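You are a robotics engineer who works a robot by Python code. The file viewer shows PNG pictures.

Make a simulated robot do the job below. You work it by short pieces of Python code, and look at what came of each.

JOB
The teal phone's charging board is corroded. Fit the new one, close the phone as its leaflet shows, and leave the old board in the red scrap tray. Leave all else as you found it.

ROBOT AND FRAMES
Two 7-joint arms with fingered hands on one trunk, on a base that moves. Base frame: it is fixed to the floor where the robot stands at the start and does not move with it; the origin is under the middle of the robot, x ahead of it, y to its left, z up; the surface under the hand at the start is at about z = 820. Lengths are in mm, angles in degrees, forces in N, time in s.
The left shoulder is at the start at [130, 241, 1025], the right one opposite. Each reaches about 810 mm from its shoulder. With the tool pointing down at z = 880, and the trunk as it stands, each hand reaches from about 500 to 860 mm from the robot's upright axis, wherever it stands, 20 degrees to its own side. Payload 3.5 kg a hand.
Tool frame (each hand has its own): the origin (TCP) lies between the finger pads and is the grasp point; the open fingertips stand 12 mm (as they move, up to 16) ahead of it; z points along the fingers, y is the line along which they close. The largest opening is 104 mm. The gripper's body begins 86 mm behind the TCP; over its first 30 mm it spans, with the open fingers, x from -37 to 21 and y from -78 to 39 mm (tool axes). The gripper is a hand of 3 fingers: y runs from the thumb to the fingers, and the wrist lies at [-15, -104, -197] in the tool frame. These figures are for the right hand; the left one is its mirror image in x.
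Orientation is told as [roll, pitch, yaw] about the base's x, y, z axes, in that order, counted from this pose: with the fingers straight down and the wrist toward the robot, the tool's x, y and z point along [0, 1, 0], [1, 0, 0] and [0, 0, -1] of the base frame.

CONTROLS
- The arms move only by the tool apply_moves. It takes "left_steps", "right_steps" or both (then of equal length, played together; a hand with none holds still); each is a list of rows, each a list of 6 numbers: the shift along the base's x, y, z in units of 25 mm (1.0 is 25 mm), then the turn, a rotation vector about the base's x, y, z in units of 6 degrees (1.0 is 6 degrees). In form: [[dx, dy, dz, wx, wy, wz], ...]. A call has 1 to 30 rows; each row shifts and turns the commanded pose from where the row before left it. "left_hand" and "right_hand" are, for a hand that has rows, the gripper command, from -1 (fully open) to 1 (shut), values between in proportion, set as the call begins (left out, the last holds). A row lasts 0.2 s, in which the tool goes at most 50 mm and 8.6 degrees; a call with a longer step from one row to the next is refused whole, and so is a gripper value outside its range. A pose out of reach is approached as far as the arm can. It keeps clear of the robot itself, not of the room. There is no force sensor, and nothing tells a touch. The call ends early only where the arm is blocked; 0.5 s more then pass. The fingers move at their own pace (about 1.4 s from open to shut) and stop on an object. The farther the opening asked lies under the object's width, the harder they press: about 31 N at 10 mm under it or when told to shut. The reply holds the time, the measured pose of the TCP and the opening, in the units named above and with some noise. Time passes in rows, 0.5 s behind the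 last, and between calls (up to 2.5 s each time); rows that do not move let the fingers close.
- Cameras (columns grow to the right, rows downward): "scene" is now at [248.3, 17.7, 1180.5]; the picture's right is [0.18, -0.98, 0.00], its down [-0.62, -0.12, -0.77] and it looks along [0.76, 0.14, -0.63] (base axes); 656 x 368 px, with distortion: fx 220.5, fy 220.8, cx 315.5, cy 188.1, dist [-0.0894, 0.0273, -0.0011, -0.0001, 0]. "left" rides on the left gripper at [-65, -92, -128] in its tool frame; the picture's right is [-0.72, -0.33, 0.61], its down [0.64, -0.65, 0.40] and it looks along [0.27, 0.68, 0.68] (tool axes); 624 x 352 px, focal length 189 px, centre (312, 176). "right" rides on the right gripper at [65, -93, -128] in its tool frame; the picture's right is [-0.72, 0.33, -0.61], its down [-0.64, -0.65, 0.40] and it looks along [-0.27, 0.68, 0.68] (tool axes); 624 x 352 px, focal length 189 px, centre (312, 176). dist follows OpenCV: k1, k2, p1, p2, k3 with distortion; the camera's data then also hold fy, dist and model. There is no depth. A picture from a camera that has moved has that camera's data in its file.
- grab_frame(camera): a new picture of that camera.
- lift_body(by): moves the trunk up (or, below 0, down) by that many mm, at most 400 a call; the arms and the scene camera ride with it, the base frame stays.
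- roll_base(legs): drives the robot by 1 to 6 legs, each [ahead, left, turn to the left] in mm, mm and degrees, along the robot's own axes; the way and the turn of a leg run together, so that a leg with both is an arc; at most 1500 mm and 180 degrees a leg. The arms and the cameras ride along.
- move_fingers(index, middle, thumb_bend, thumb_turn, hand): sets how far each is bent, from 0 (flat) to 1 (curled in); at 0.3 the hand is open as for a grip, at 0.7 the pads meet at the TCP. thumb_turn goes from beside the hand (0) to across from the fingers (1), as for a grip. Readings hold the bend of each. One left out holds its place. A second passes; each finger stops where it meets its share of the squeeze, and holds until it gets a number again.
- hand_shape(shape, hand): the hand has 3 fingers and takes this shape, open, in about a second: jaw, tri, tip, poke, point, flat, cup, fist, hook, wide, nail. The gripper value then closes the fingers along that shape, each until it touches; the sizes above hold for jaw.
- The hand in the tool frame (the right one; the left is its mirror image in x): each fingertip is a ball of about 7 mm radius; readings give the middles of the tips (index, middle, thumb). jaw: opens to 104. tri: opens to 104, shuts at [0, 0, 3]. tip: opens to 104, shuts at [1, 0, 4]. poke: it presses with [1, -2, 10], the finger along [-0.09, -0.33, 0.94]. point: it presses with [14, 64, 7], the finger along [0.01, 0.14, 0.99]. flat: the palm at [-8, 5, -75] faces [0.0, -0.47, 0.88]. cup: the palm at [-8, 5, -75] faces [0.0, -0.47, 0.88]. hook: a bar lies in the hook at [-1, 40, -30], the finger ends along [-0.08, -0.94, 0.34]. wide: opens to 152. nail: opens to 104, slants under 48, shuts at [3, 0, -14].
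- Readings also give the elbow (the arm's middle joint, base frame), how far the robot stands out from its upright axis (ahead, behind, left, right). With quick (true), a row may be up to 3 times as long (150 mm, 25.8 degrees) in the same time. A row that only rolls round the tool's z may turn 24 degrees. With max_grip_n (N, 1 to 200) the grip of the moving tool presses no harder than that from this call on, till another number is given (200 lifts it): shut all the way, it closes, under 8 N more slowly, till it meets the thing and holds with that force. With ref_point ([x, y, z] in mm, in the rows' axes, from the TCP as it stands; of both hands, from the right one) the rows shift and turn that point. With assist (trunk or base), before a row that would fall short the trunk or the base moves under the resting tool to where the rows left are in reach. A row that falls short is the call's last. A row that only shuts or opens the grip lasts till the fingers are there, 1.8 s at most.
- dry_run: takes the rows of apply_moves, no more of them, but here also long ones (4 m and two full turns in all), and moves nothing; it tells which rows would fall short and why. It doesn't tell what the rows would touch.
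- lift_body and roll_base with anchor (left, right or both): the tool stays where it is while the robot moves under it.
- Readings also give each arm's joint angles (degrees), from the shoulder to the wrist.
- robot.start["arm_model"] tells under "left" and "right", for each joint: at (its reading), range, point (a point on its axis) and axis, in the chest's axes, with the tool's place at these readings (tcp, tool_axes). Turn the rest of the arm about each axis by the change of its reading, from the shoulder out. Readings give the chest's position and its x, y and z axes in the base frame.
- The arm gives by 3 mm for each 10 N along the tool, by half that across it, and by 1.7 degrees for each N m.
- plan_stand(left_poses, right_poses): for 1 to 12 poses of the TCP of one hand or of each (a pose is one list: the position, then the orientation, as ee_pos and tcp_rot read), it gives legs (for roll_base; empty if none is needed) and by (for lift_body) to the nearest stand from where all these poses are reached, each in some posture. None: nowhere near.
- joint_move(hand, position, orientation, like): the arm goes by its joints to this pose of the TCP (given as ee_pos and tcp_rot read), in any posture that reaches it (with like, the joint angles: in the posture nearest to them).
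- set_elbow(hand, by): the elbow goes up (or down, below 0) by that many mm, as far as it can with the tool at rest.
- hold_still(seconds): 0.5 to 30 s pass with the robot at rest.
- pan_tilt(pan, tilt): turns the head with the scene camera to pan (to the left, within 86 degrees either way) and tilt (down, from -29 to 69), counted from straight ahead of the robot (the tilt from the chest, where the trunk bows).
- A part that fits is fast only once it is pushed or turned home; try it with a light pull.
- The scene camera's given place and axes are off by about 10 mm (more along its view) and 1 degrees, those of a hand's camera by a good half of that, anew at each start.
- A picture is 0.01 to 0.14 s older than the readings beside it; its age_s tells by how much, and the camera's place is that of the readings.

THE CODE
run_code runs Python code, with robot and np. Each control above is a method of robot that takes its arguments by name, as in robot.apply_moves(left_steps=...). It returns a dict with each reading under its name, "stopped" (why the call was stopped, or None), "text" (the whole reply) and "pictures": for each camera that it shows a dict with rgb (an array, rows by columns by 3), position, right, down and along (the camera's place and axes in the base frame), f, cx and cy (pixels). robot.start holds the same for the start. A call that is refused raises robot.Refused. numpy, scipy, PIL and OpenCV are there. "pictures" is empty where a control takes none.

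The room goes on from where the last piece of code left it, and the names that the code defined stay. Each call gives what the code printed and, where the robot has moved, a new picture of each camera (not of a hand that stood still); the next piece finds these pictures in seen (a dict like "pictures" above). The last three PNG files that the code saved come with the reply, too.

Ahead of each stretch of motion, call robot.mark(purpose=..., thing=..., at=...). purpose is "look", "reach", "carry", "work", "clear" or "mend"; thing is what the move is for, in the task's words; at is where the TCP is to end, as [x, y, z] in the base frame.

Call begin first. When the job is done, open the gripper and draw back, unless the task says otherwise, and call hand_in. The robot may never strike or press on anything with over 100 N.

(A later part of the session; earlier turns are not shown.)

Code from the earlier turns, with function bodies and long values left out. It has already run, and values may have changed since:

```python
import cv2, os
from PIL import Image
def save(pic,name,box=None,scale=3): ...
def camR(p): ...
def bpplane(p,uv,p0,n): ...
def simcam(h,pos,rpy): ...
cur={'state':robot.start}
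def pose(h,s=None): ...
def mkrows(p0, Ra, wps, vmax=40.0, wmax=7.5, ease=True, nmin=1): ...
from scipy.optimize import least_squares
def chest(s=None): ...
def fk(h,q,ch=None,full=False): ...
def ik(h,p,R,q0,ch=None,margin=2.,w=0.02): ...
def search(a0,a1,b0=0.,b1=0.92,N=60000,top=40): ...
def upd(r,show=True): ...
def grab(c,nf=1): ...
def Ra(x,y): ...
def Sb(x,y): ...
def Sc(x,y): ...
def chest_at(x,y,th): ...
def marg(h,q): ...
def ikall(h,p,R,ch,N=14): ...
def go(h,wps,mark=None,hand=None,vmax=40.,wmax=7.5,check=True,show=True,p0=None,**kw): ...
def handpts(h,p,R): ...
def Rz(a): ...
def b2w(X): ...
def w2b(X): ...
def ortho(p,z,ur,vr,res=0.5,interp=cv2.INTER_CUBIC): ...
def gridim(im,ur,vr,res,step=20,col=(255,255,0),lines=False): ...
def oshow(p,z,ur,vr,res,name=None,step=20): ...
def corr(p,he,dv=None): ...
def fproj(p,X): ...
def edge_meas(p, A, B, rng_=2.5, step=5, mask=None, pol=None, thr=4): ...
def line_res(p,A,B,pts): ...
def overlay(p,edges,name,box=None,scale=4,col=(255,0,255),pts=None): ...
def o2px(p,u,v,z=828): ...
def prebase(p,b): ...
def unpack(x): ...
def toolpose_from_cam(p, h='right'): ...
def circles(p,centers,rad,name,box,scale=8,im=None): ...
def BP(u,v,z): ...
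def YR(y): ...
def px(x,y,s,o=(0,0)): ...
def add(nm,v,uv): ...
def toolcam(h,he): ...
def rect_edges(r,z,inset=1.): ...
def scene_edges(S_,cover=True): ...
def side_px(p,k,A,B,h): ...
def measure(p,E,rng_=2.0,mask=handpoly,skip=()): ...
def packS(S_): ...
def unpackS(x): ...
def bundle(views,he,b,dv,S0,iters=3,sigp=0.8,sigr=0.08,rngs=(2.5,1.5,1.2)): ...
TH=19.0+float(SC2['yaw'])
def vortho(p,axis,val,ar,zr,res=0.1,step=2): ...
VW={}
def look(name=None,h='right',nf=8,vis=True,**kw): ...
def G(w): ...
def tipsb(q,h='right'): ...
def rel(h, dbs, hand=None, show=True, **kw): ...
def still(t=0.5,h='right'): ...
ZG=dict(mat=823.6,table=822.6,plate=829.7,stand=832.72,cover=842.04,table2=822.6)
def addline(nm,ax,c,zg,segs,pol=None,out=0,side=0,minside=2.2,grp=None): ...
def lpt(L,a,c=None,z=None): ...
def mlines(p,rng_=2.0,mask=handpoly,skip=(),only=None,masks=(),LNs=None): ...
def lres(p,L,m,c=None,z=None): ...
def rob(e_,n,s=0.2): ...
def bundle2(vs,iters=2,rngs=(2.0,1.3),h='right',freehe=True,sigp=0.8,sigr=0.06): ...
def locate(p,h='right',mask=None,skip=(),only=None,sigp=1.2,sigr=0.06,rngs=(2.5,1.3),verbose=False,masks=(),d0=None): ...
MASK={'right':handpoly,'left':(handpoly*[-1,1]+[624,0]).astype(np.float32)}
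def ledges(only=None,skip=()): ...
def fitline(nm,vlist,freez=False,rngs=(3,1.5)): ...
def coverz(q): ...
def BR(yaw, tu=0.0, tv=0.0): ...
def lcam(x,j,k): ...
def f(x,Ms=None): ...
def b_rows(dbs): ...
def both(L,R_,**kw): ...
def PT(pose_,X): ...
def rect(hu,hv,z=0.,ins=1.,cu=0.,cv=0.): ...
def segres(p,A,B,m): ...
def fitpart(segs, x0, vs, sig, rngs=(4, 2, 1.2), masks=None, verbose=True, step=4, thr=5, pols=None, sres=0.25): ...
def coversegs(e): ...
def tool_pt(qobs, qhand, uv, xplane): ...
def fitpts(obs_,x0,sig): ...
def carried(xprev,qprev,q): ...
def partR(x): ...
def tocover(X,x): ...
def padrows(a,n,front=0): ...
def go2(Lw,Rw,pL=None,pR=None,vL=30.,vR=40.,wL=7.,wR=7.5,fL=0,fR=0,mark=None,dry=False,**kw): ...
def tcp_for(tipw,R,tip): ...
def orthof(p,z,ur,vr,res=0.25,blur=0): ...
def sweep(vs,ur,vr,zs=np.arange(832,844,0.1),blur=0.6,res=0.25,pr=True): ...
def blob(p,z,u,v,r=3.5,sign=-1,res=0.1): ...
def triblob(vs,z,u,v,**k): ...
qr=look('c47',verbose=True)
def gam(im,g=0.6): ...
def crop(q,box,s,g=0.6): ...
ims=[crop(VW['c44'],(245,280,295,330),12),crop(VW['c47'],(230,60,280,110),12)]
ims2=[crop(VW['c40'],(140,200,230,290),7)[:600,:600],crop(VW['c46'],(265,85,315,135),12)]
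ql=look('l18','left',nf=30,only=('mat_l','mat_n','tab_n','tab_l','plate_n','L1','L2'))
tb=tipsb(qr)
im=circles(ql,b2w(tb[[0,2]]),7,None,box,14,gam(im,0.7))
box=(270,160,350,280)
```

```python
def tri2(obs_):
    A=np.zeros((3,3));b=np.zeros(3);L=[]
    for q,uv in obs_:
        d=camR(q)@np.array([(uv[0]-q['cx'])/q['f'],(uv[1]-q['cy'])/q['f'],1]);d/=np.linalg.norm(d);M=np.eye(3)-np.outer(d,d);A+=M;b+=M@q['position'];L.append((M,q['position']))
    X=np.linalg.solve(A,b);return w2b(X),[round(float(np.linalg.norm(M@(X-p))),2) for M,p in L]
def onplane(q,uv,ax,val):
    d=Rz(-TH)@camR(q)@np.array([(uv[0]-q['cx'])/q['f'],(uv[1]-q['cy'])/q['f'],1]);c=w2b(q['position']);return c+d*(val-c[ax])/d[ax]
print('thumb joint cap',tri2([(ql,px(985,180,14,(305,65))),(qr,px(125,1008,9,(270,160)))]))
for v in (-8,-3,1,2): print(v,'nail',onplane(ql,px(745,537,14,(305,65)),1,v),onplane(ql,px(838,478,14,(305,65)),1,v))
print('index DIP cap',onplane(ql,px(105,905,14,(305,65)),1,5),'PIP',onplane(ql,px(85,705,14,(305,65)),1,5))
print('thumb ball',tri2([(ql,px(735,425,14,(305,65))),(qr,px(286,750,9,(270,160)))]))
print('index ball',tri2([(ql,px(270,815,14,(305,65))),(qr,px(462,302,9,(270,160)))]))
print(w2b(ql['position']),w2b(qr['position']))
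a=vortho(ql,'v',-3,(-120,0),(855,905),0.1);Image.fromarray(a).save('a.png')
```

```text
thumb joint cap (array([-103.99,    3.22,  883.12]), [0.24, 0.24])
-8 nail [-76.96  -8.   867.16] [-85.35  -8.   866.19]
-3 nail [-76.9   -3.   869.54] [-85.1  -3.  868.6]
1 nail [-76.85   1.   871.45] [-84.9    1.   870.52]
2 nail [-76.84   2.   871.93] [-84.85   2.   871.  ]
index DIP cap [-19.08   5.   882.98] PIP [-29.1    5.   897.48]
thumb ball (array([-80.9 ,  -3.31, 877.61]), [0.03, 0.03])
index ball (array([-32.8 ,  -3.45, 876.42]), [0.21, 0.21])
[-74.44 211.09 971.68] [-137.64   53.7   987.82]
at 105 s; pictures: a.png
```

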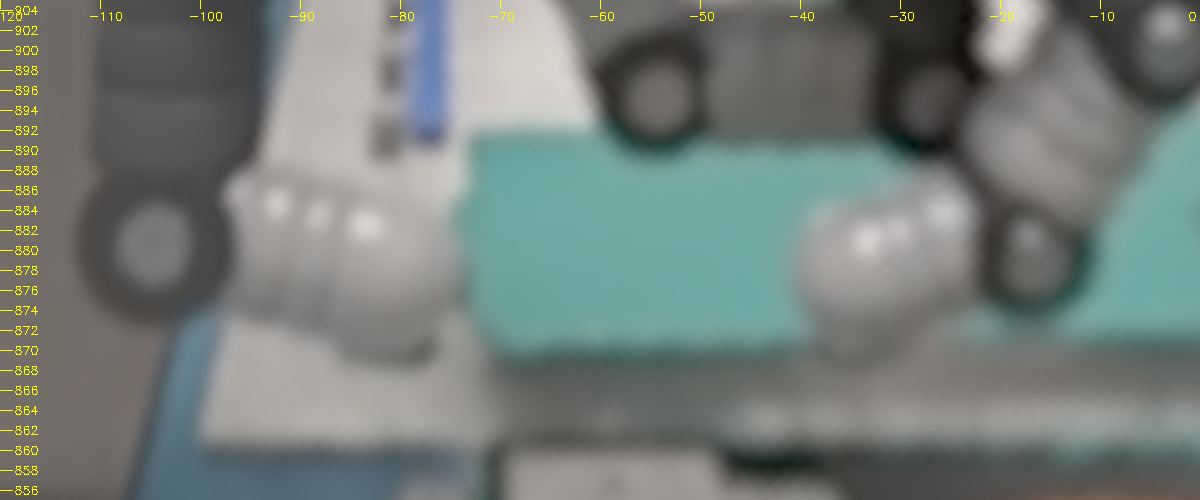

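```python
v2=[VW['c46'],VW['c47']]
zs=np.arange(830,844,0.1)
for nm,ur,vr in [('holeL',(-60,-52),(24,32)),('holeM',(-60,-52),(-8,0)),('ring',(-20,15),(8,25)),('coil near edge',(-35,-28),(0,25)),('coil far edge',(24,30),(0,22)),('plate far edge',(-47,-42.5),(0,25)),('orange',(-42,-34),(-16,0)),('red',(-42,-34),(-29,-16)),('batt near',(-42,-35),(2,24)),('batt corner',(-43,-34),(22,30)),('yellow',(29,38),(0,27)),('orange far',(29,37),(-14,0)),('top hole',(67,75),(-13,-5)),('top left edge',(45,60),(-8,0)),('blue cam',(42,55),(15,28))]:
    print(nm,end=' ');sweep(v2,ur,vr,zs,blur=0.4)
a=oshow(VW['c47'],839,(-85,105),(-55,45),0.15,None,10);b=oshow(VW['c46'],839,(-85,105),(-55,45),0.15,None,10)
Image.fromarray(gam(np.hstack([a,b]),0.75)).save('a.png')
```

```text
holeL (-60, -52) (24, 32) z 838.9 ncc [0.98] pairs [838.9]
holeM (-60, -52) (-8, 0) z 838.8 ncc [0.96] pairs [838.8]
ring (-20, 15) (8, 25) z 839.1 ncc [0.9] pairs [839.1]
coil near edge (-35, -28) (0, 25) z 838.2 ncc [0.98] pairs [838.2]
coil far edge (24, 30) (0, 22) z 838.5 ncc [0.99] pairs [838.5]
plate far edge (-47, -42.5) (0, 25) z 840.3 ncc [0.81] pairs [840.3]
orange (-42, -34) (-16, 0) z 837.4 ncc [0.82] pairs [837.4]
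red (-42, -34) (-29, -16) z 837.3 ncc [0.93] pairs [837.3]
batt near (-42, -35) (2, 24) z 836.0 ncc [0.89] pairs [836.]
batt corner (-43, -34) (22, 30) z 835.8 ncc [0.8] pairs [835.8]
yellow (29, 38) (0, 27) z 837.4 ncc [0.91] pairs [837.4]
orange far (29, 37) (-14, 0) z 835.9 ncc [0.67] pairs [835.9]
top hole (67, 75) (-13, -5) z 838.8 ncc [0.95] pairs [838.8]
top left edge (45, 60) (-8, 0) z 838.5 ncc [0.93] pairs [838.5]
blue cam (42, 55) (15, 28) z 837.2 ncc [0.66] pairs [837.2]
at 105 s; pictures: a.png
```

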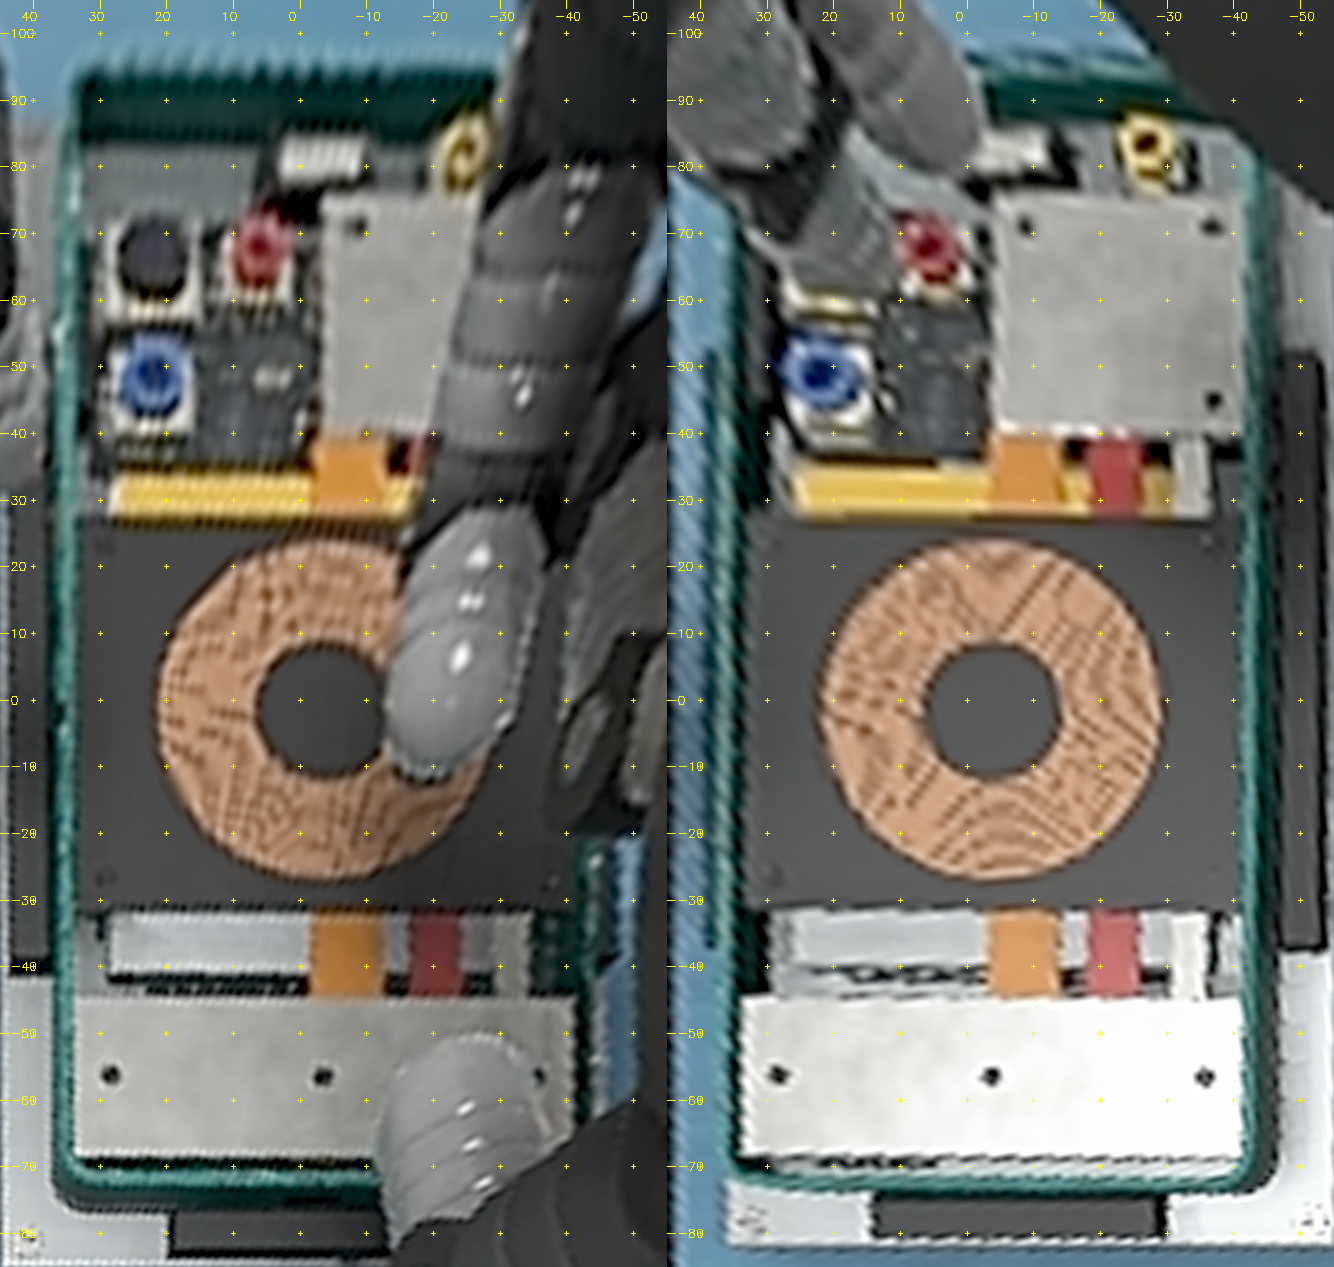

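```python
qr=VW['c47'];ql=VW['l18']
tl=tipsb(ql,'left');print(tl)
circles(qr,b2w(tl[[0,2]]),7,'r.png',(230,50,330,160),9);
PTIP=np.array([-14.4,63.3,0.1])
for yaw,tu,tv in [(-85,-12,-12),(-95,-15,-12),(-90,-20,-15)]:
    R=BR(yaw,tu,tv)
    Lw=[(tcp_for(BP(55,10,872),R,PTIP),R),(tcp_for(BP(65,-9,843),R,PTIP),R)]
    Rw=[(BP(-2,-6,862),YR(0)),(BP(-2,-6,832),YR(0))]
    print(yaw,tu,tv);go2(Lw,Rw,(ql['tcp'],ql['Rt']),(qr['tcp'],qr['Rt']),dry=True,fR=2)
```

```text
[[ -3.65  46.23 878.78]
 [  7.43 129.33 919.24]
 [-11.41  82.   898.94]]
-85 -12 -12
DRY: 6 every row is in reach
left fingertips at the last pose, as now bent (base frame): [[713.0, 185.0, 843.0], [713.0, 271.0, 879.0], [701.0, 220.0, 863.0]]
right fingertips at the last pose, as now bent (base frame): [[673.0, 172.0, 846.0], [651.0, 153.0, 879.0], [628.0, 156.0, 847.0]]
-95 -15 -12
DRY: 6 every row is in reach
left fingertips at the last pose, as now bent (base frame): [[713.0, 185.0, 843.0], [728.0, 271.0, 875.0], [707.0, 222.0, 861.0]]
right fingertips at the last pose, as now bent (base frame): [[673.0, 172.0, 846.0], [651.0, 153.0, 879.0], [628.0, 156.0, 847.0]]
-90 -20 -15
DRY: 6 every row is in reach
left fingertips at the last pose, as now bent (base frame): [[713.0, 185.0, 843.0], [725.0, 274.0, 869.0], [707.0, 223.0, 860.0]]
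right fingertips at the last pose, as now bent (base frame): [[673.0, 172.0, 846.0], [651.0, 153.0, 879.0], [628.0, 156.0, 847.0]]
at 105 s; pictures: scene, r.png
```

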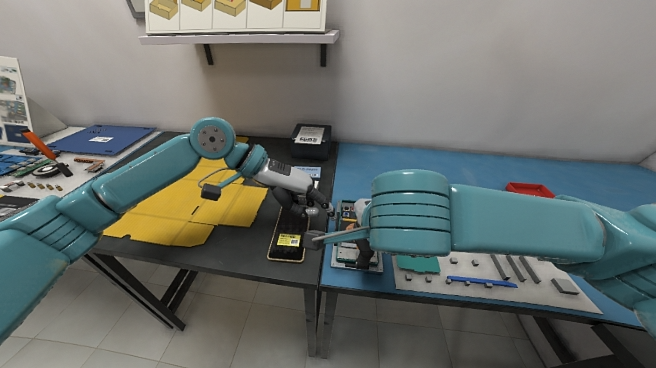

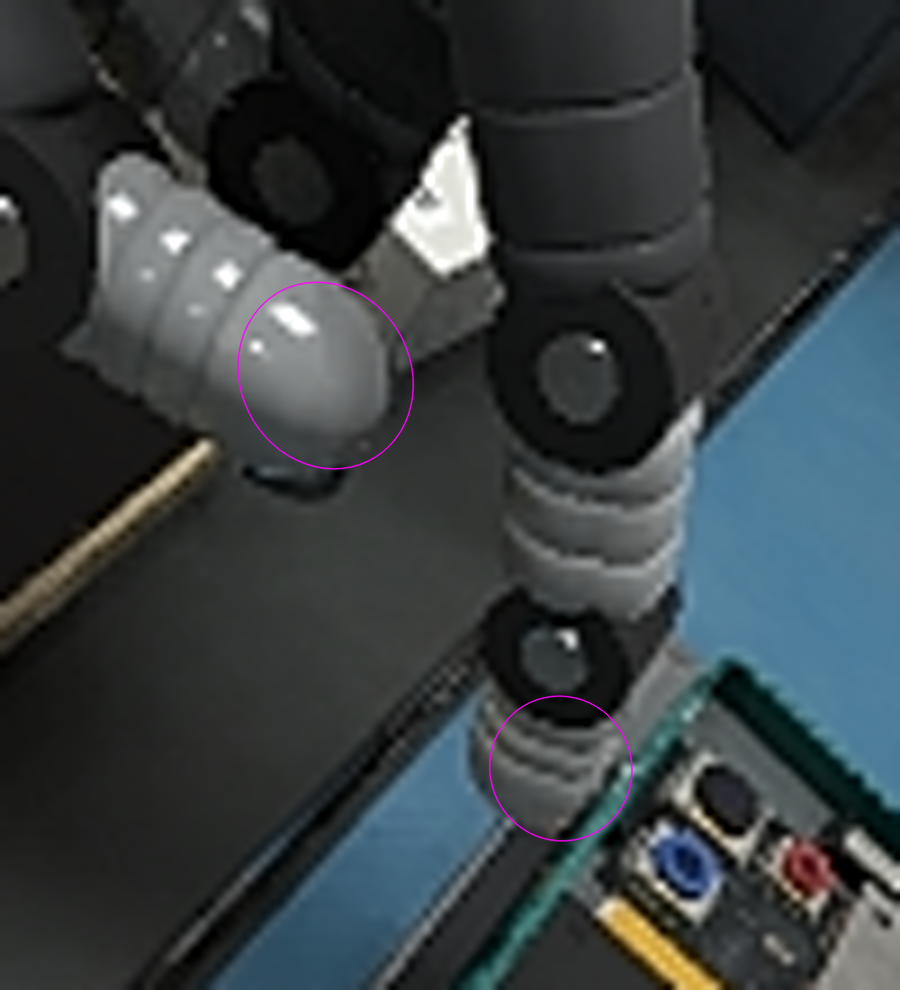

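```python
go('right',[(BP(-2,-6,858),YR(0))],mark=('reach','wireless coil'),hand=G(54),vmax=25,p0=(qr['tcp'],qr['Rt']))
print(cur['state']['right_fingertips'],cur['state']['right_width'],cur['state']['right_bend'])
qr=look('c48',verbose=True)
ql=look('l19','left',nf=16,only=('mat_l','mat_n','tab_n','tab_l','plate_n','L1','L2'))
tb=tipsb(qr);print(tb)
circles(qr,b2w(tb[[0,2]]),7,'r.png',(220,120,380,300),6,crop(qr,(220,120,380,300),6,0.8))
a=vortho(ql,'v',-4,(-80,60),(835,905),0.1);Image.fromarray(a).save('a.png')
```

```text
t 107.4 stopped None
  left [613.6, 274.4, 864.1] [-2.1, -11.7, -61.0] w 96.1 point q [85.7, 43.7, -58.6, 103.1, 99.8, -64.8, -25.9]
  right [650.6, 161.4, 857.3] [-0.1, -0.2, 19.1] w 53.7 nail q [104.4, 20.8, -81.2, 112.5, 52.6, -96.2, 84.3]
[[-0.1, 33.9, -9.7], [-8.7, -4.0, -46.3], [0.3, -35.0, -9.7]] 53.7 [0.55, 0.93, 0.38, 1.0]
{'mat_l': (-0.02, 8), 'mat_r': (-0.79, 3), 'tab_l': (-0.09, 56), 'plate_r': (1.5, 2), 'plate_n': (0.01, 5), 'C_n': (-0.01, 4), 'C_r': (0.76, 2), 'H_f': (-0.31, 1), 'H_l': (0.12, 1), 'I_n': (-0.05, 1), 'I_f': (-0.03, 1), 'I_r': (-0.1, 1), 'I_l': (0.08, 1)} sd [0.16 0.13 0.19]
look c48 tcp(b) [ -1.14  -7.59 858.57] rpy [-0.21 -0.07 -0.08] | cam [ -1.26  -6.95 858.42] | read [ -2.27  -8.32 857.3 ] d [ 0.29 -0.56  0.13 -0.01 -0.01  0.01]
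look l19 tcp(b) [  0.05 108.89 865.89] rpy [ -2.16 -11.75 -80.22] | cam [ -1.12 110.53 865.2 ] | read [  0.06 110.56 864.1 ] d [ 1.52 -1.39  0.71  0.02  0.    0.11]
[[ 32.75  -7.7  868.31]
 [ -5.21 -16.11 904.9 ]
 [-36.15  -7.2  868.23]]
at 107 s; pictures: scene, right, r.png, a.png
```

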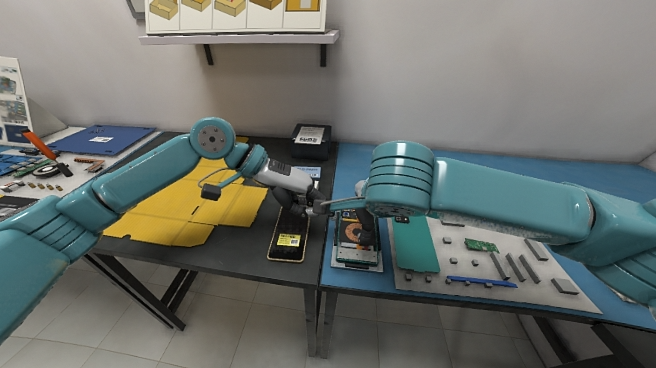

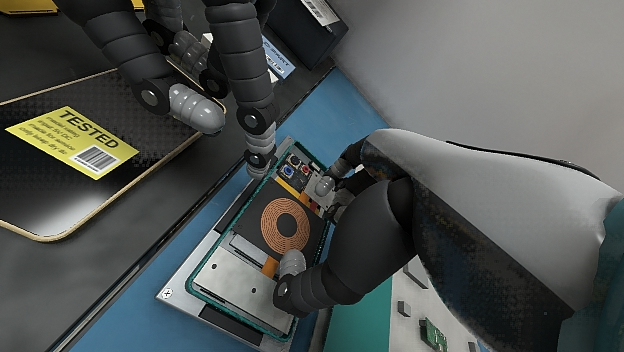

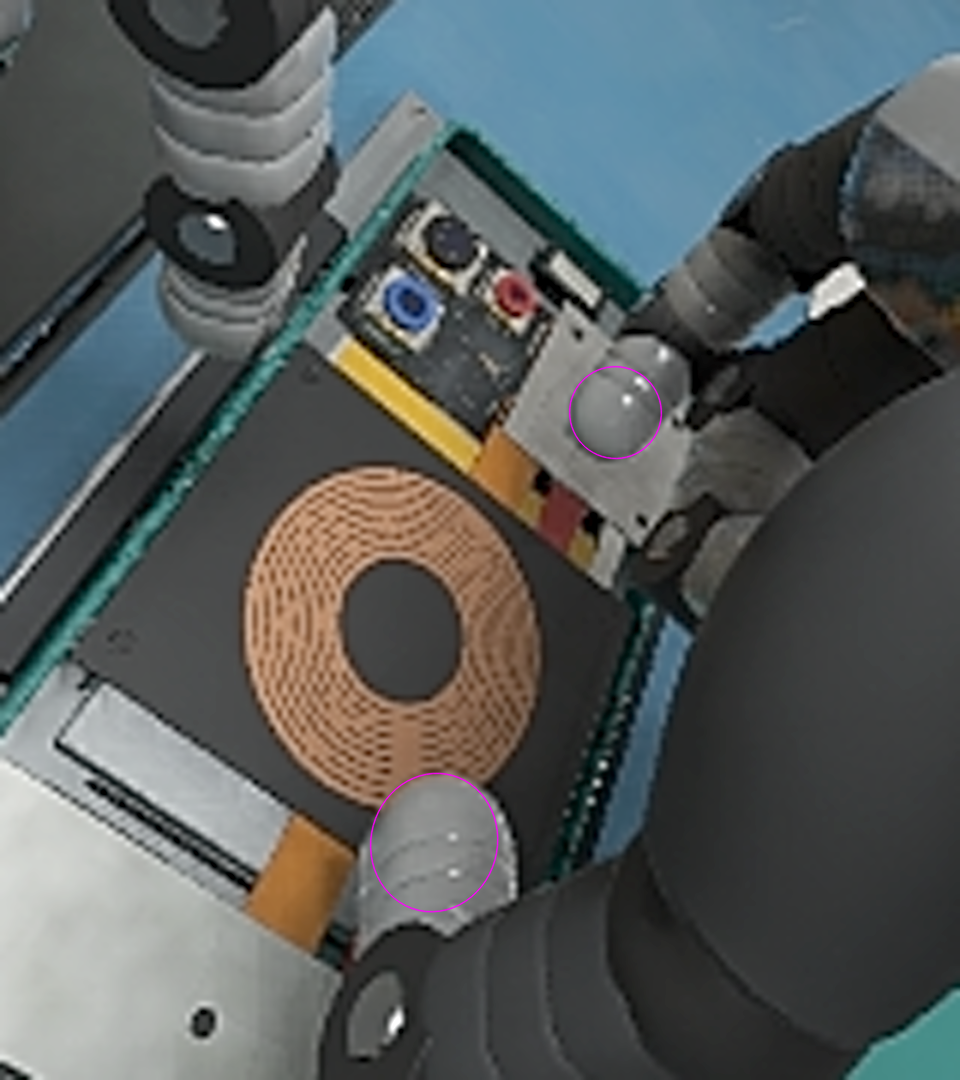

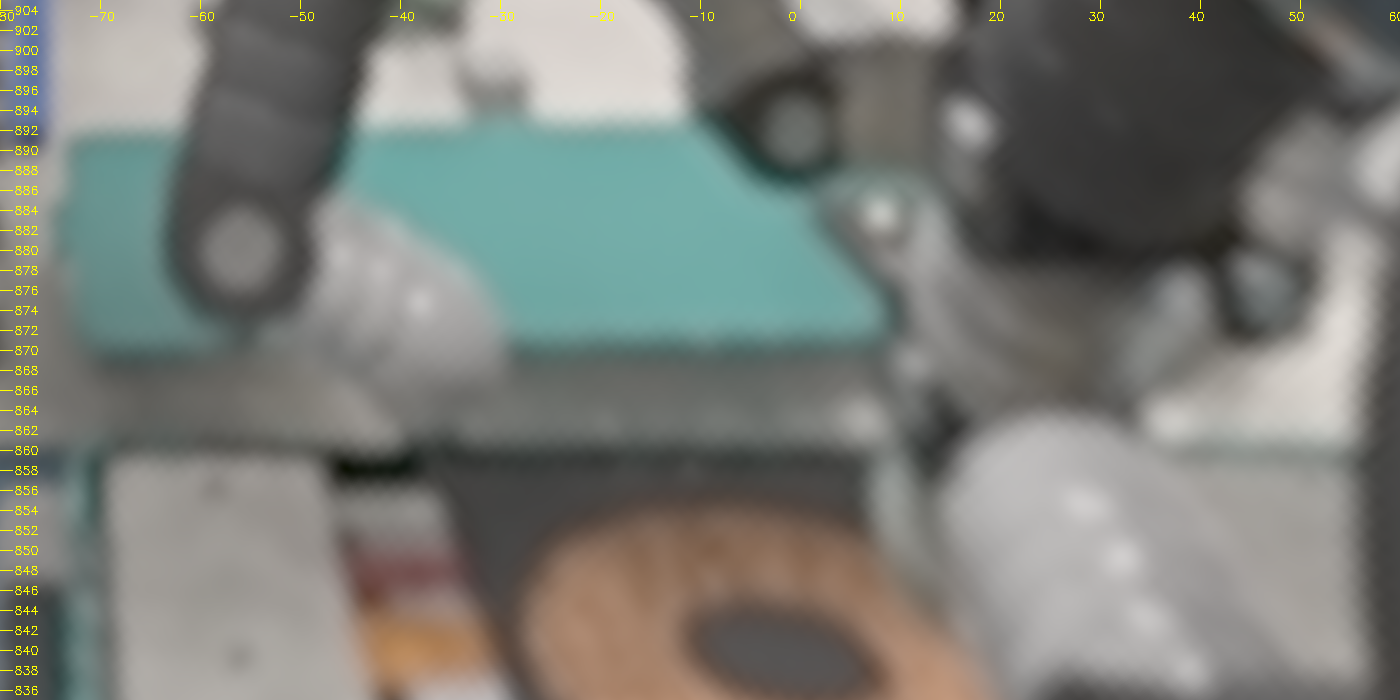

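```python
qr=look('c48',nf=24)
Image.fromarray(crop(qr,(125,65,245,155),10,0.55)).save('a.png')
Image.fromarray(crop(qr,(225,125,295,195),14,0.55)).save('b.png')
tl=tipsb(ql,'left');print(tl,w2b(qr['position']),fproj(qr,b2w(tl)))
```

```text
look c48 tcp(b) [ -1.14  -7.59 858.57] rpy [-0.21 -0.07 -0.08] | cam [ -1.26  -6.95 858.42] | read [ -2.27  -8.32 857.3 ] d [ 0.29 -0.56  0.12 -0.01 -0.01  0.01]
[[ -3.71  46.04 879.09]
 [  7.35 129.14 919.54]
 [-11.48  81.81 899.25]] [-82.22  52.02 983.95] [[260.26 170.16]
 [164.44  -4.1 ]
 [214.52 118.15]]
at 107 s; pictures: a.png, b.png
```

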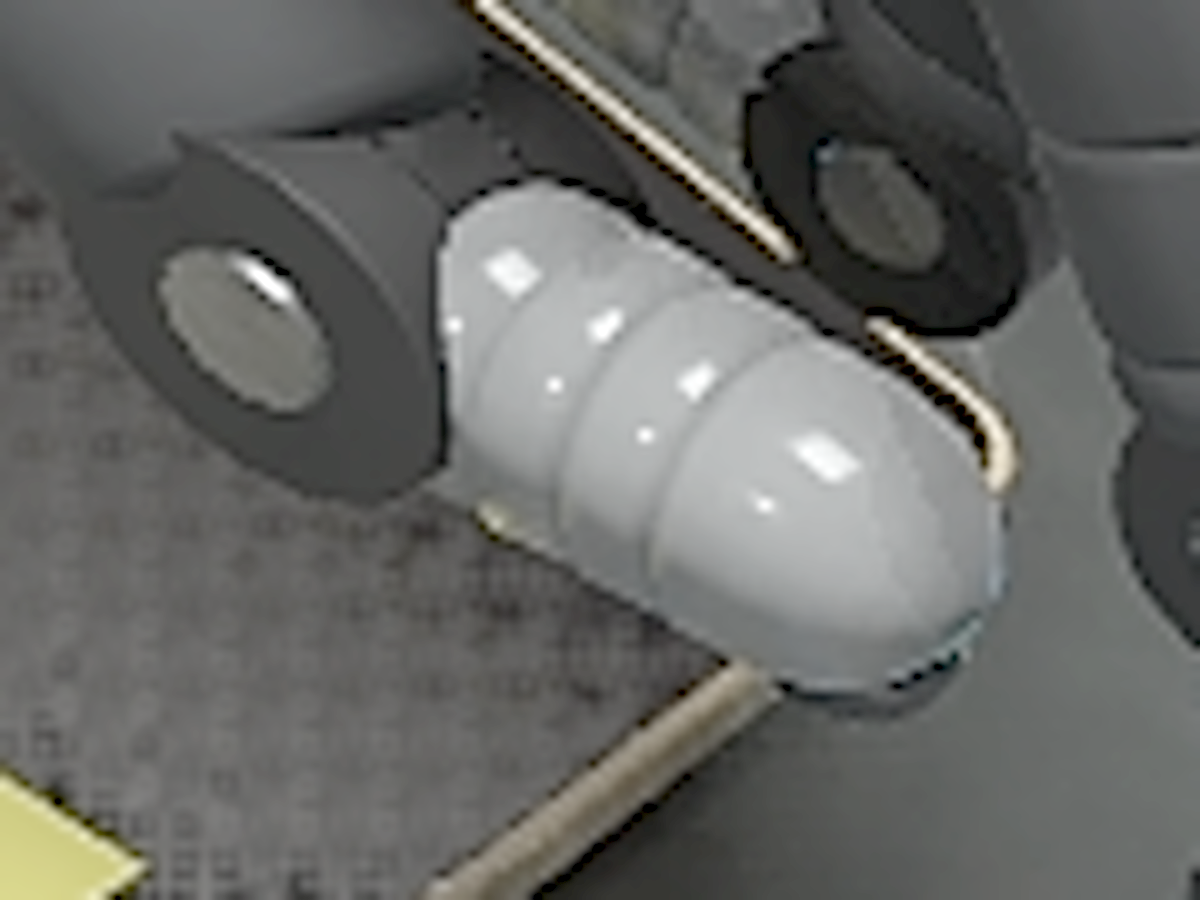

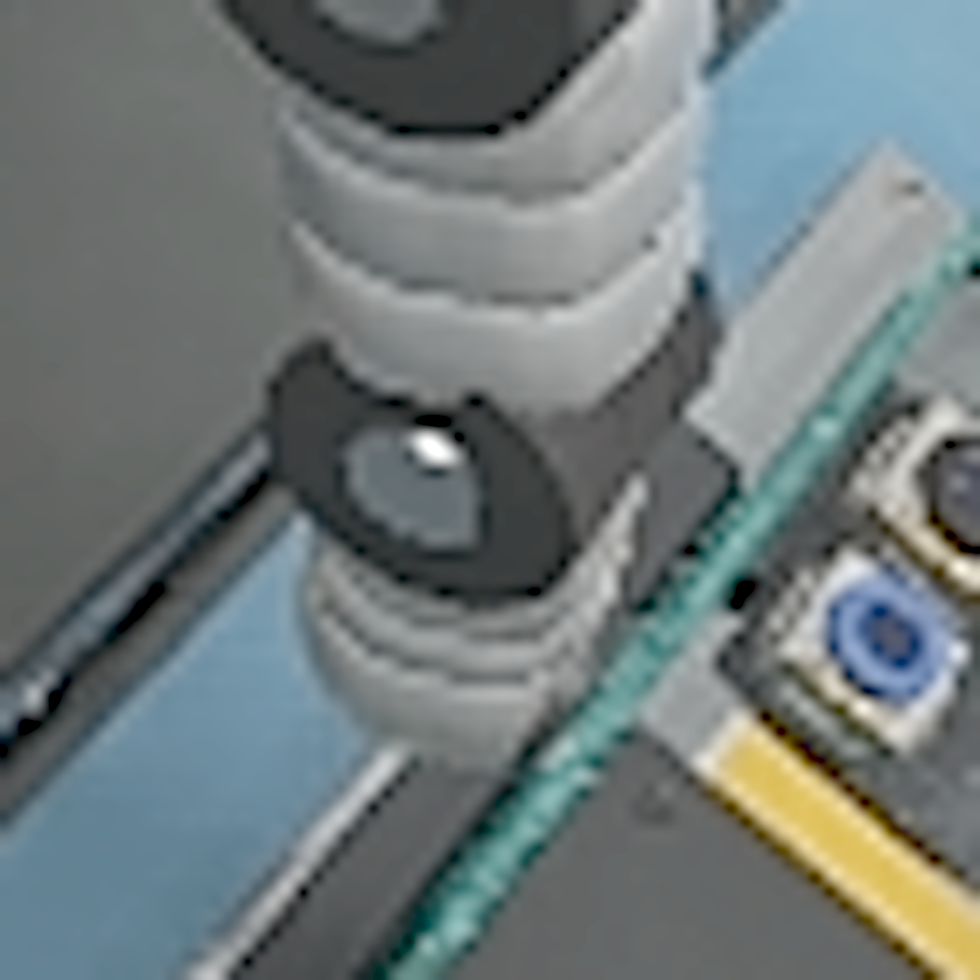

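```python
RLh=BR(-90,-15,-12)
Lw=[(tcp_for(BP(60,25,875),RLh,PTIP),RLh),(tcp_for(BP(66,-9,850),RLh,PTIP),RLh)]
Rw=[(BP(-1.6,-5.3,839),YR(0))]
go2(Lw,Rw,(ql['ctcp'],ql['cRt']),(qr['tcp'],qr['Rt']),vL=22,vR=6,fR=1,mark=('reach','wireless coil','right'),right_hand=G(52))
print(cur['state']['right_fingertips'],cur['state']['right_width'],cur['state']['right_bend'])
qr=look('c49',verbose=True)
ql=look('l20','left',nf=16,only=('mat_l','mat_n','tab_n','tab_l','plate_n','L1','L2'))
tb=tipsb(qr);tl=tipsb(ql,'left');print(tb,tl)
circles(qr,b2w(np.vstack([tb[[0,2]],tl[:1]])),7,'r.png',(240,120,370,300),6,crop(qr,(240,120,370,300),6,0.8))
circles(ql,b2w(tb[[0,2]]),7,'l.png',(270,70,450,230),6,crop(ql,(270,70,450,230),6,0.8));
```

```text
t 109.2 stopped None
  left [708.6, 246.4, 833.4] [-15.1, -12.1, -70.4] w 96.1 point q [93.7, 11.8, -59.5, 43.2, 110.0, -85.2, -56.8]
  right [650.1, 163.9, 839.2] [-0.1, -0.3, 19.1] w 51.4 nail q [103.0, 21.0, -83.7, 112.7, 50.5, -94.4, 85.6]
[[0.0, 33.2, -11.4], [-8.7, -4.0, -46.3], [-0.4, -34.1, -12.8]] 51.4 [0.56, 0.93, 0.38, 1.0]
{'mat_l': (-1.62, 6), 'tab_l': (-0.08, 59), 'plate_r': (0.1, 8), 'plate_n': (0.0, 6), 'I_n': (-1.16, 1), 'I_f': (-1.16, 1), 'I_l': (-1.78, 1)} sd [0.14 0.16 0.18]
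look c49 tcp(b) [ -1.78  -6.85 837.52] rpy [-0.16 -0.09 -0.12] | cam [ -2.09  -6.35 837.91] | read [ -1.92  -5.79 839.2 ] d [ 0.44 -0.32 -0.41 -0.01 -0.01 -0.01]
look l20 tcp(b) [ 80.03  49.95 835.1 ] rpy [-15.16 -12.04 -89.72] | cam [ 79.79  52.61 834.62] | read [ 80.51  52.81 833.4 ] d [ 1.11 -2.42  0.48 -0.01  0.02  0.02]
[[ 31.4   -6.88 848.98]
 [ -5.87 -15.41 883.84]
 [-35.9   -7.14 850.27]] [[ 66.4  -10.68 851.77]
 [102.97  68.25 884.91]
 [ 70.8   25.94 871.4 ]]
at 109 s; pictures: scene, right, left, r.png, l.png
```

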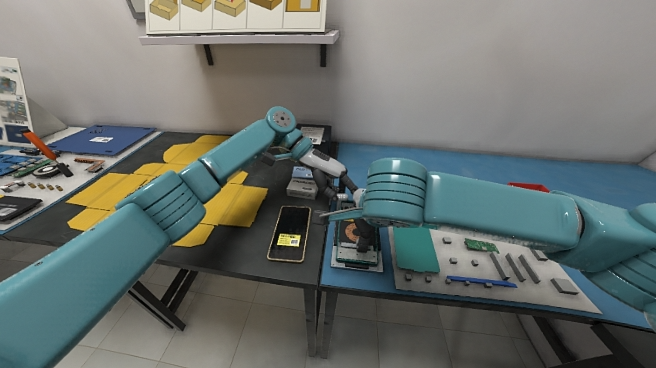

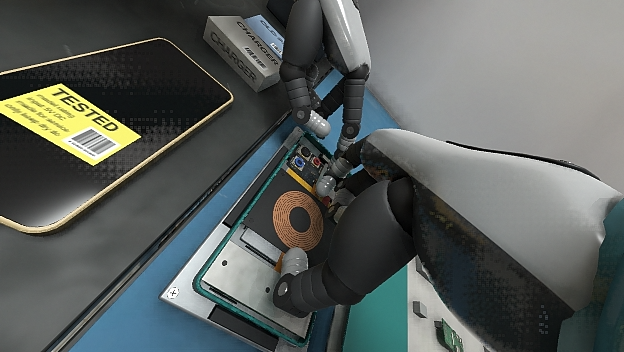

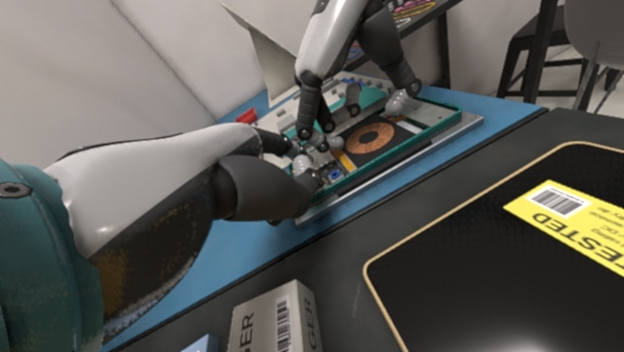

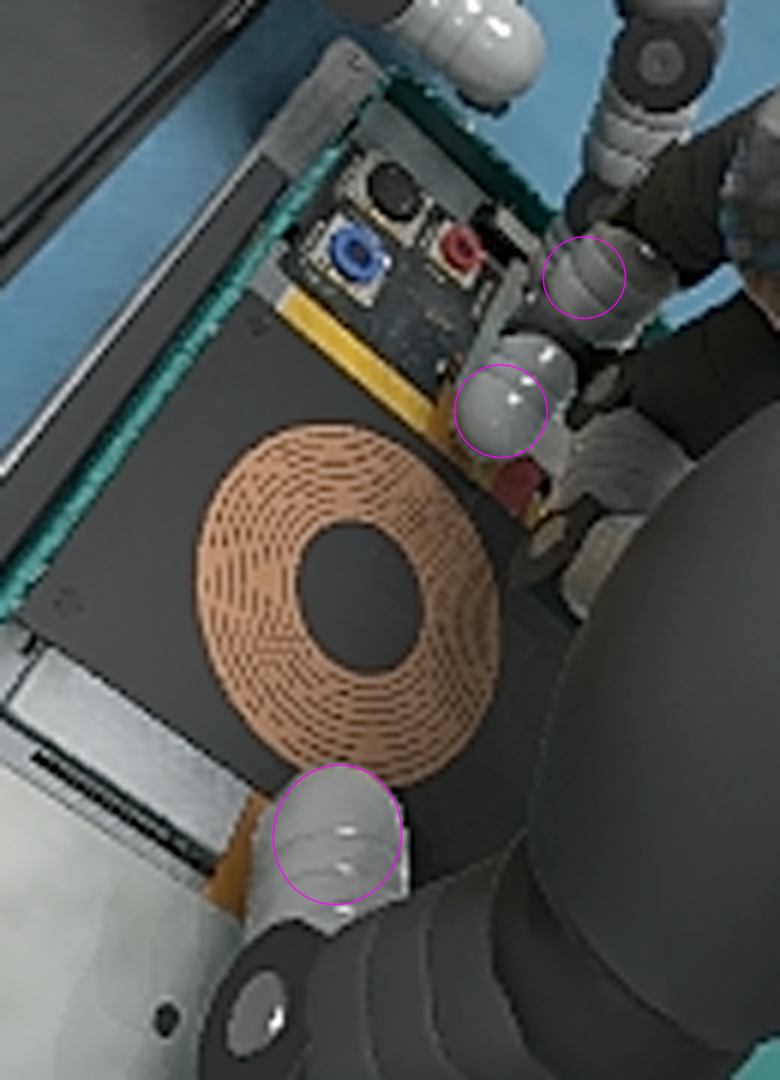

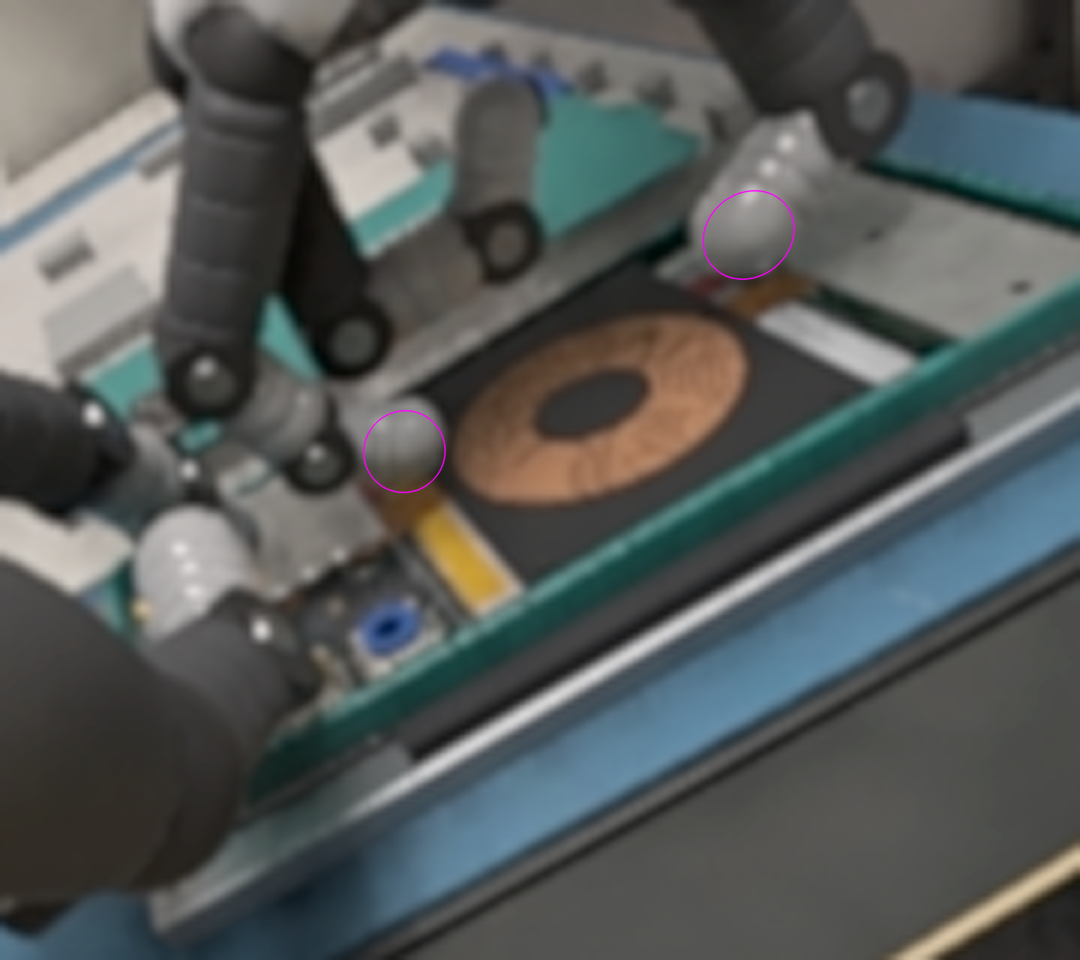

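```python
print(ZG)
a=[oshow(VW[k],830,(-110,130),(-60,190),0.4,None,20) for k in ['c47','c48']];b=[oshow(VW[k],830,(-110,130),(-60,190),0.4,None,20) for k in ['c49','c46']]
Image.fromarray(gam(np.vstack([np.hstack(a),np.hstack(b)]),0.8)).save('a.png')
```

```text
{'mat': 823.8705946287452, 'table': 820.8620880869498, 'plate': 828.3056398742555, 'stand': 833.206242310836, 'cover': 842.4454974807572, 'table2': 821.7208984134378}
at 109 s; pictures: a.png
```

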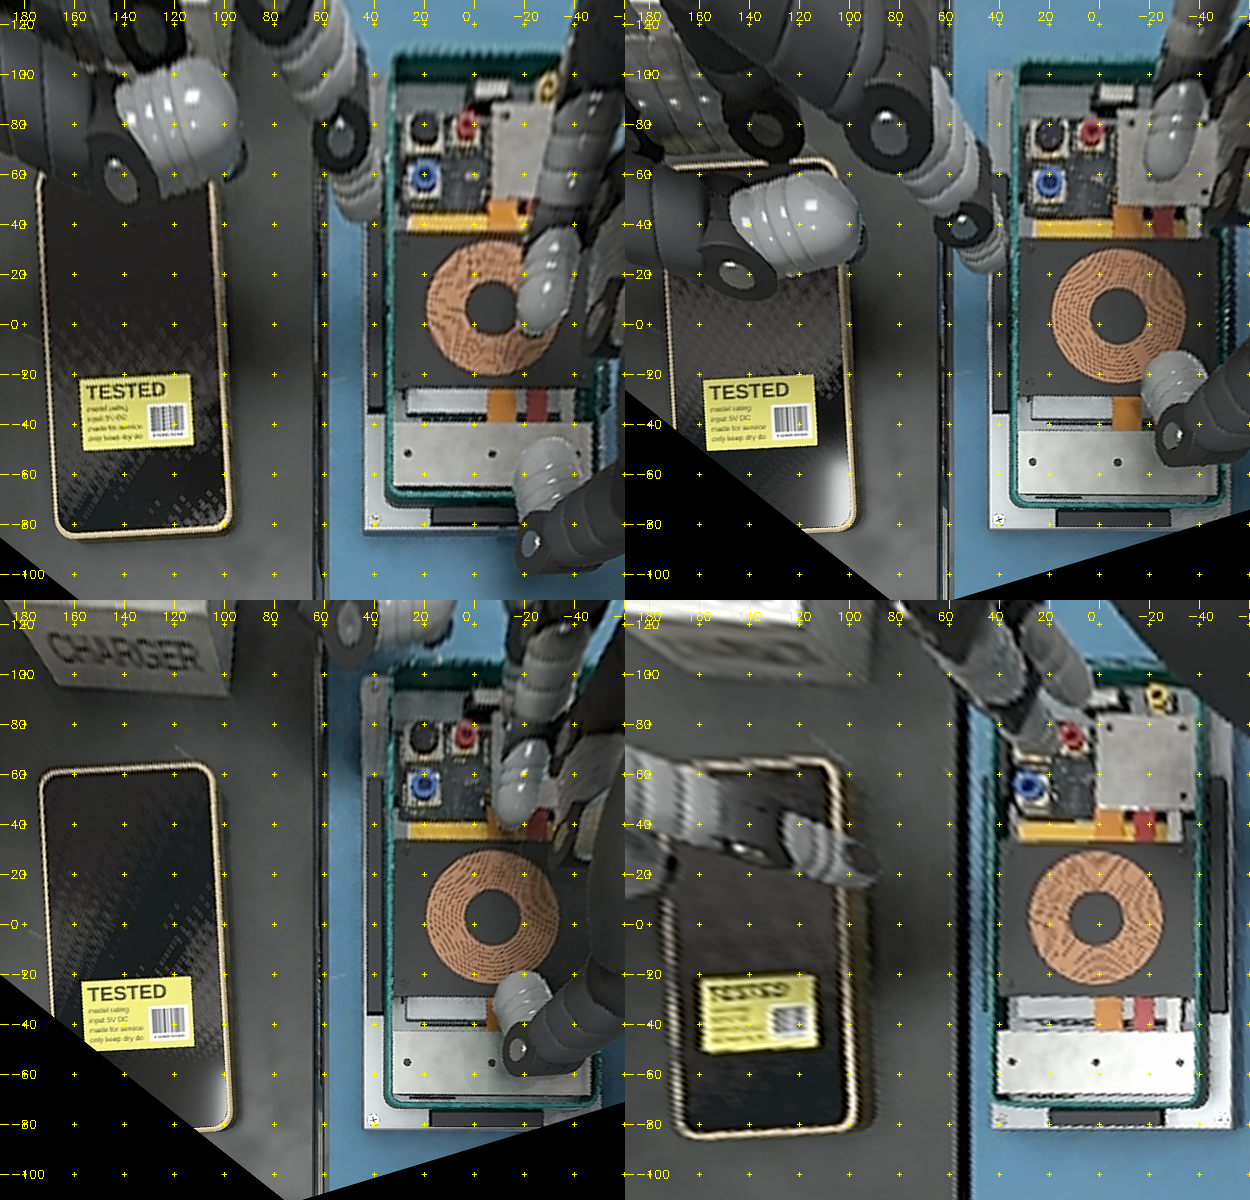

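```python
PRES=0.25
def bandp(im,b=0.55): 
    im=np.log(np.asarray(im,np.float32)+25);return cv2.GaussianBlur(im,(0,0),b/PRES)-cv2.GaussianBlur(im,(0,0),3./PRES)
PA={}
def addpatch(nm,q,u,v,z,hu,hv,grp='fix'):
    m=6;im=bandp(ortho(q,z,(u-hu-m,u+hu+m),(v-hv-m,v+hv+m),PRES));k=int(m/PRES)
    PA[nm]=dict(c=np.array([u,v,z],float),hu=hu,hv=hv,ref=im[k:-k,k:-k].copy(),grp=grp,src=q)
def pmatch(q,P_,rng=3.,off=(0,0),h='right',masks=()):
    u,v,z=P_['c']+[off[0],off[1],0];hu,hv=P_['hu'],P_['hv']
    cs=b2w(np.array([[u+a*hu,v+b*hv,z] for a in(-1,1) for b in(-1,1)]+[[u,v,z]]))
    if ((cs-q['position'])@camR(q))[:,2].min()<20: return None
    uv=fproj(q,cs)
    if uv[:,0].min()<3 or uv[:,0].max()>620 or uv[:,1].min()<3 or uv[:,1].max()>348: return None
    for mk in [MASK[h]]+list(masks):
        if max(cv2.pointPolygonTest(mk,(float(a),float(b)),True) for a,b in uv)>0: return None
    m=6+rng;im=bandp(ortho(q,z,(u-hu-m,u+hu+m),(v-hv-m,v+hv+m),PRES));k=int(6/PRES);im=im[k:-k,k:-k]
    r=cv2.matchTemplate(np.ascontiguousarray(im),P_['ref'],cv2.TM_CCOEFF_NORMED);i,j=np.unravel_index(r.argmax(),r.shape)
    if not(0<i<r.shape[0]-1 and 0<j<r.shape[1]-1): return None
    di=0.5*(r[i-1,j]-r[i+1,j])/(r[i-1,j]-2*r[i,j]+r[i+1,j]);dj=0.5*(r[i,j-1]-r[i,j+1])/(r[i,j-1]-2*r[i,j]+r[i,j+1])
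    X=np.array([u+rng-(i+di)*PRES,v+rng-(j+dj)*PRES,z])
    return fproj(q,b2w(X)[None])[0],float(r[i,j]),X
V_=VW
addpatch('lab',V_['c48'],-35,125,830.3,16,14);addpatch('lab2',V_['c47'],-35,148,830.3,16,12)
addpatch('scrNL',V_['c48'],-78,39.5,828.5,6,6);addpatch('scrNR',V_['c46'],-78,-48.5,828.5,6,5)
addpatch('scrFL',V_['c49'],98,39,828.5,6,6);addpatch('tph_fr',V_['c49'],60,109,830,8,8);addpatch('tph_fl',V_['c49'],57,169,830,8,8);addpatch('tph_nr',V_['c47'],-78,102,830,8,8)
addpatch('blue',V_['c48'],48,22,837.3,7,6,'ph');addpatch('red',V_['c48'],67,6,837.3,6,5.5,'ph');addpatch('dark',V_['c48'],66,22,837.3,7,6,'ph')
addpatch('pcb',V_['c48'],48,6,834.8,7,5,'ph');addpatch('holeL',V_['c48'],-56,28,838.9,4,3.5,'ph');addpatch('holeM',V_['c48'],-56,-4,838.9,4,4,'ph');addpatch('ring',V_['c48'],-1.5,-4,839,13,13,'ph')
kk=['c46','c47','c48','c49','c43','c40']
def pbundle(kk,names,its=2,thr=0.6):
    for it in range(its):
        ob=[]
        for j,k in enumerate(kk):
            for i,nm in enumerate(names):
                m=pmatch(VW[k],PA[nm])
                if m and m[1]>thr: ob.append((j,i,m[0],m[1]))
        n=len(kk)
        def f(x):
            D=x[:3*n].reshape(-1,3);C=x[3*n:].reshape(-1,3);o=[(D/np.array([np.maximum(VW[k].get('sd',np.ones(3)*.2),.15)*(4 if k=='c49' else 1.5) for k in kk])).ravel(),((C-[PA[nm]['c'] for nm in names])/2.).ravel()]
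            for j,i,uv,sc in ob:
                e=(fproj(VW[kk[j]],b2w(C[i]-D[j])[None])[0]-uv)/0.2;o.append(np.sign(e)*np.sqrt(2*np.log1p(e*e/2)))
            return np.concatenate(o)
        s=least_squares(f,np.concatenate([np.zeros(3*n)]+[PA[nm]['c'] for nm in names]));D=s.x[:3*n].reshape(-1,3);C=s.x[3*n:].reshape(-1,3)
        for i,nm in enumerate(names): PA[nm]['c']=C[i].copy()
    print('D',dict(zip(kk,D.round(2).tolist())))
    for i,nm in enumerate(names): print(nm,C[i].round(2),[(kk[j],round(sc,2),(fproj(VW[kk[j]],b2w(C[i]-D[j])[None])[0]-uv).round(1).tolist()) for j,i_,uv,sc in ob if i_==i])
    return D
D=pbundle(kk,list(PA))
```

```text
D {'c46': [0.0, -0.06, -0.06], 'c47': [-0.13, 0.07, 0.16], 'c48': [0.09, -0.06, -0.38], 'c49': [0.11, -0.09, 1.43], 'c43': [0.0, -0.06, 0.16], 'c40': [-0.0, 0.1, 0.05]}
lab [-35.1  124.68 830.5 ] [('c46', 0.87, [0.2, -0.0]), ('c47', 0.95, [-0.0, -0.1]), ('c48', 1.0, [-0.0, -0.0]), ('c49', 0.91, [0.0, 0.1])]
lab2 [-35.78 147.44 831.51] [('c46', 0.83, [-0.1, 0.0]), ('c47', 0.99, [0.0, -0.1])]
scrNL [-77.92  39.5  828.68] [('c46', 0.82, [0.0, 0.2]), ('c47', 0.92, [0.3, -0.2]), ('c48', 1.0, [-0.0, -0.0]), ('c49', 0.99, [-0.1, 0.1])]
scrNR [-78.02 -48.55 828.62] [('c46', 1.0, [0.0, -0.1]), ('c43', 0.83, [-0.0, 0.1])]
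scrFL [ 98.71  38.86 829.48] [('c49', 1.0, [-0.0, 0.0])]
tph_fr [ 61.39 109.4  830.34] [('c46', 0.85, [0.0, 0.3]), ('c48', 0.72, [-0.1, 0.0]), ('c49', 1.0, [0.1, -0.1]), ('c40', 0.88, [-0.0, -0.1])]
tph_fl [ 58.32 169.85 830.31] [('c49', 0.99, [-0.0, 0.0]), ('c40', 0.77, [0.0, -0.0])]
tph_nr [-78.14 102.14 830.17] [('c46', 0.75, [0.0, -0.1]), ('c47', 0.99, [-0.1, -0.0]), ('c48', 0.66, [0.1, 1.1]), ('c43', 0.74, [0.1, -0.0])]
blue [ 47.71  21.97 837.26] [('c46', 0.68, [-0.0, 0.0]), ('c47', 0.89, [-0.0, 0.0]), ('c48', 1.0, [0.0, 0.1]), ('c49', 0.95, [0.0, -0.1])]
red [ 66.96   5.93 837.05] [('c47', 0.83, [-0.1, -0.0]), ('c48', 1.0, [0.0, 0.0])]
dark [ 65.53  22.07 837.44] [('c47', 0.89, [-0.0, 0.1]), ('c48', 1.0, [-0.0, 0.0]), ('c49', 0.93, [0.0, -0.1])]
pcb [ 47.69   6.26 834.83] [('c47', 0.82, [0.2, 0.1]), ('c48', 1.0, [-0.1, -0.1])]
holeL [-55.93  27.98 838.69] [('c46', 0.98, [-0.1, -0.0]), ('c47', 0.98, [-0.1, 0.2]), ('c48', 1.0, [0.0, -0.0]), ('c49', 0.99, [0.1, -0.1]), ('c43', 0.98, [0.0, -0.1])]
holeM [-55.89  -4.   838.63] [('c46', 0.97, [-0.1, -0.0]), ('c47', 0.97, [0.0, 0.1]), ('c48', 1.0, [0.0, -0.1]), ('c43', 0.98, [-0.0, -0.0]), ('c40', 0.99, [0.0, -0.0])]
ring [ -1.68  -3.9  838.99] [('c46', 0.87, [0.0, 0.0]), ('c48', 0.99, [-0.0, 0.0]), ('c49', 0.91, [0.0, -0.0])]
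at 109 s; pictures: none, as the robot has not moved
```

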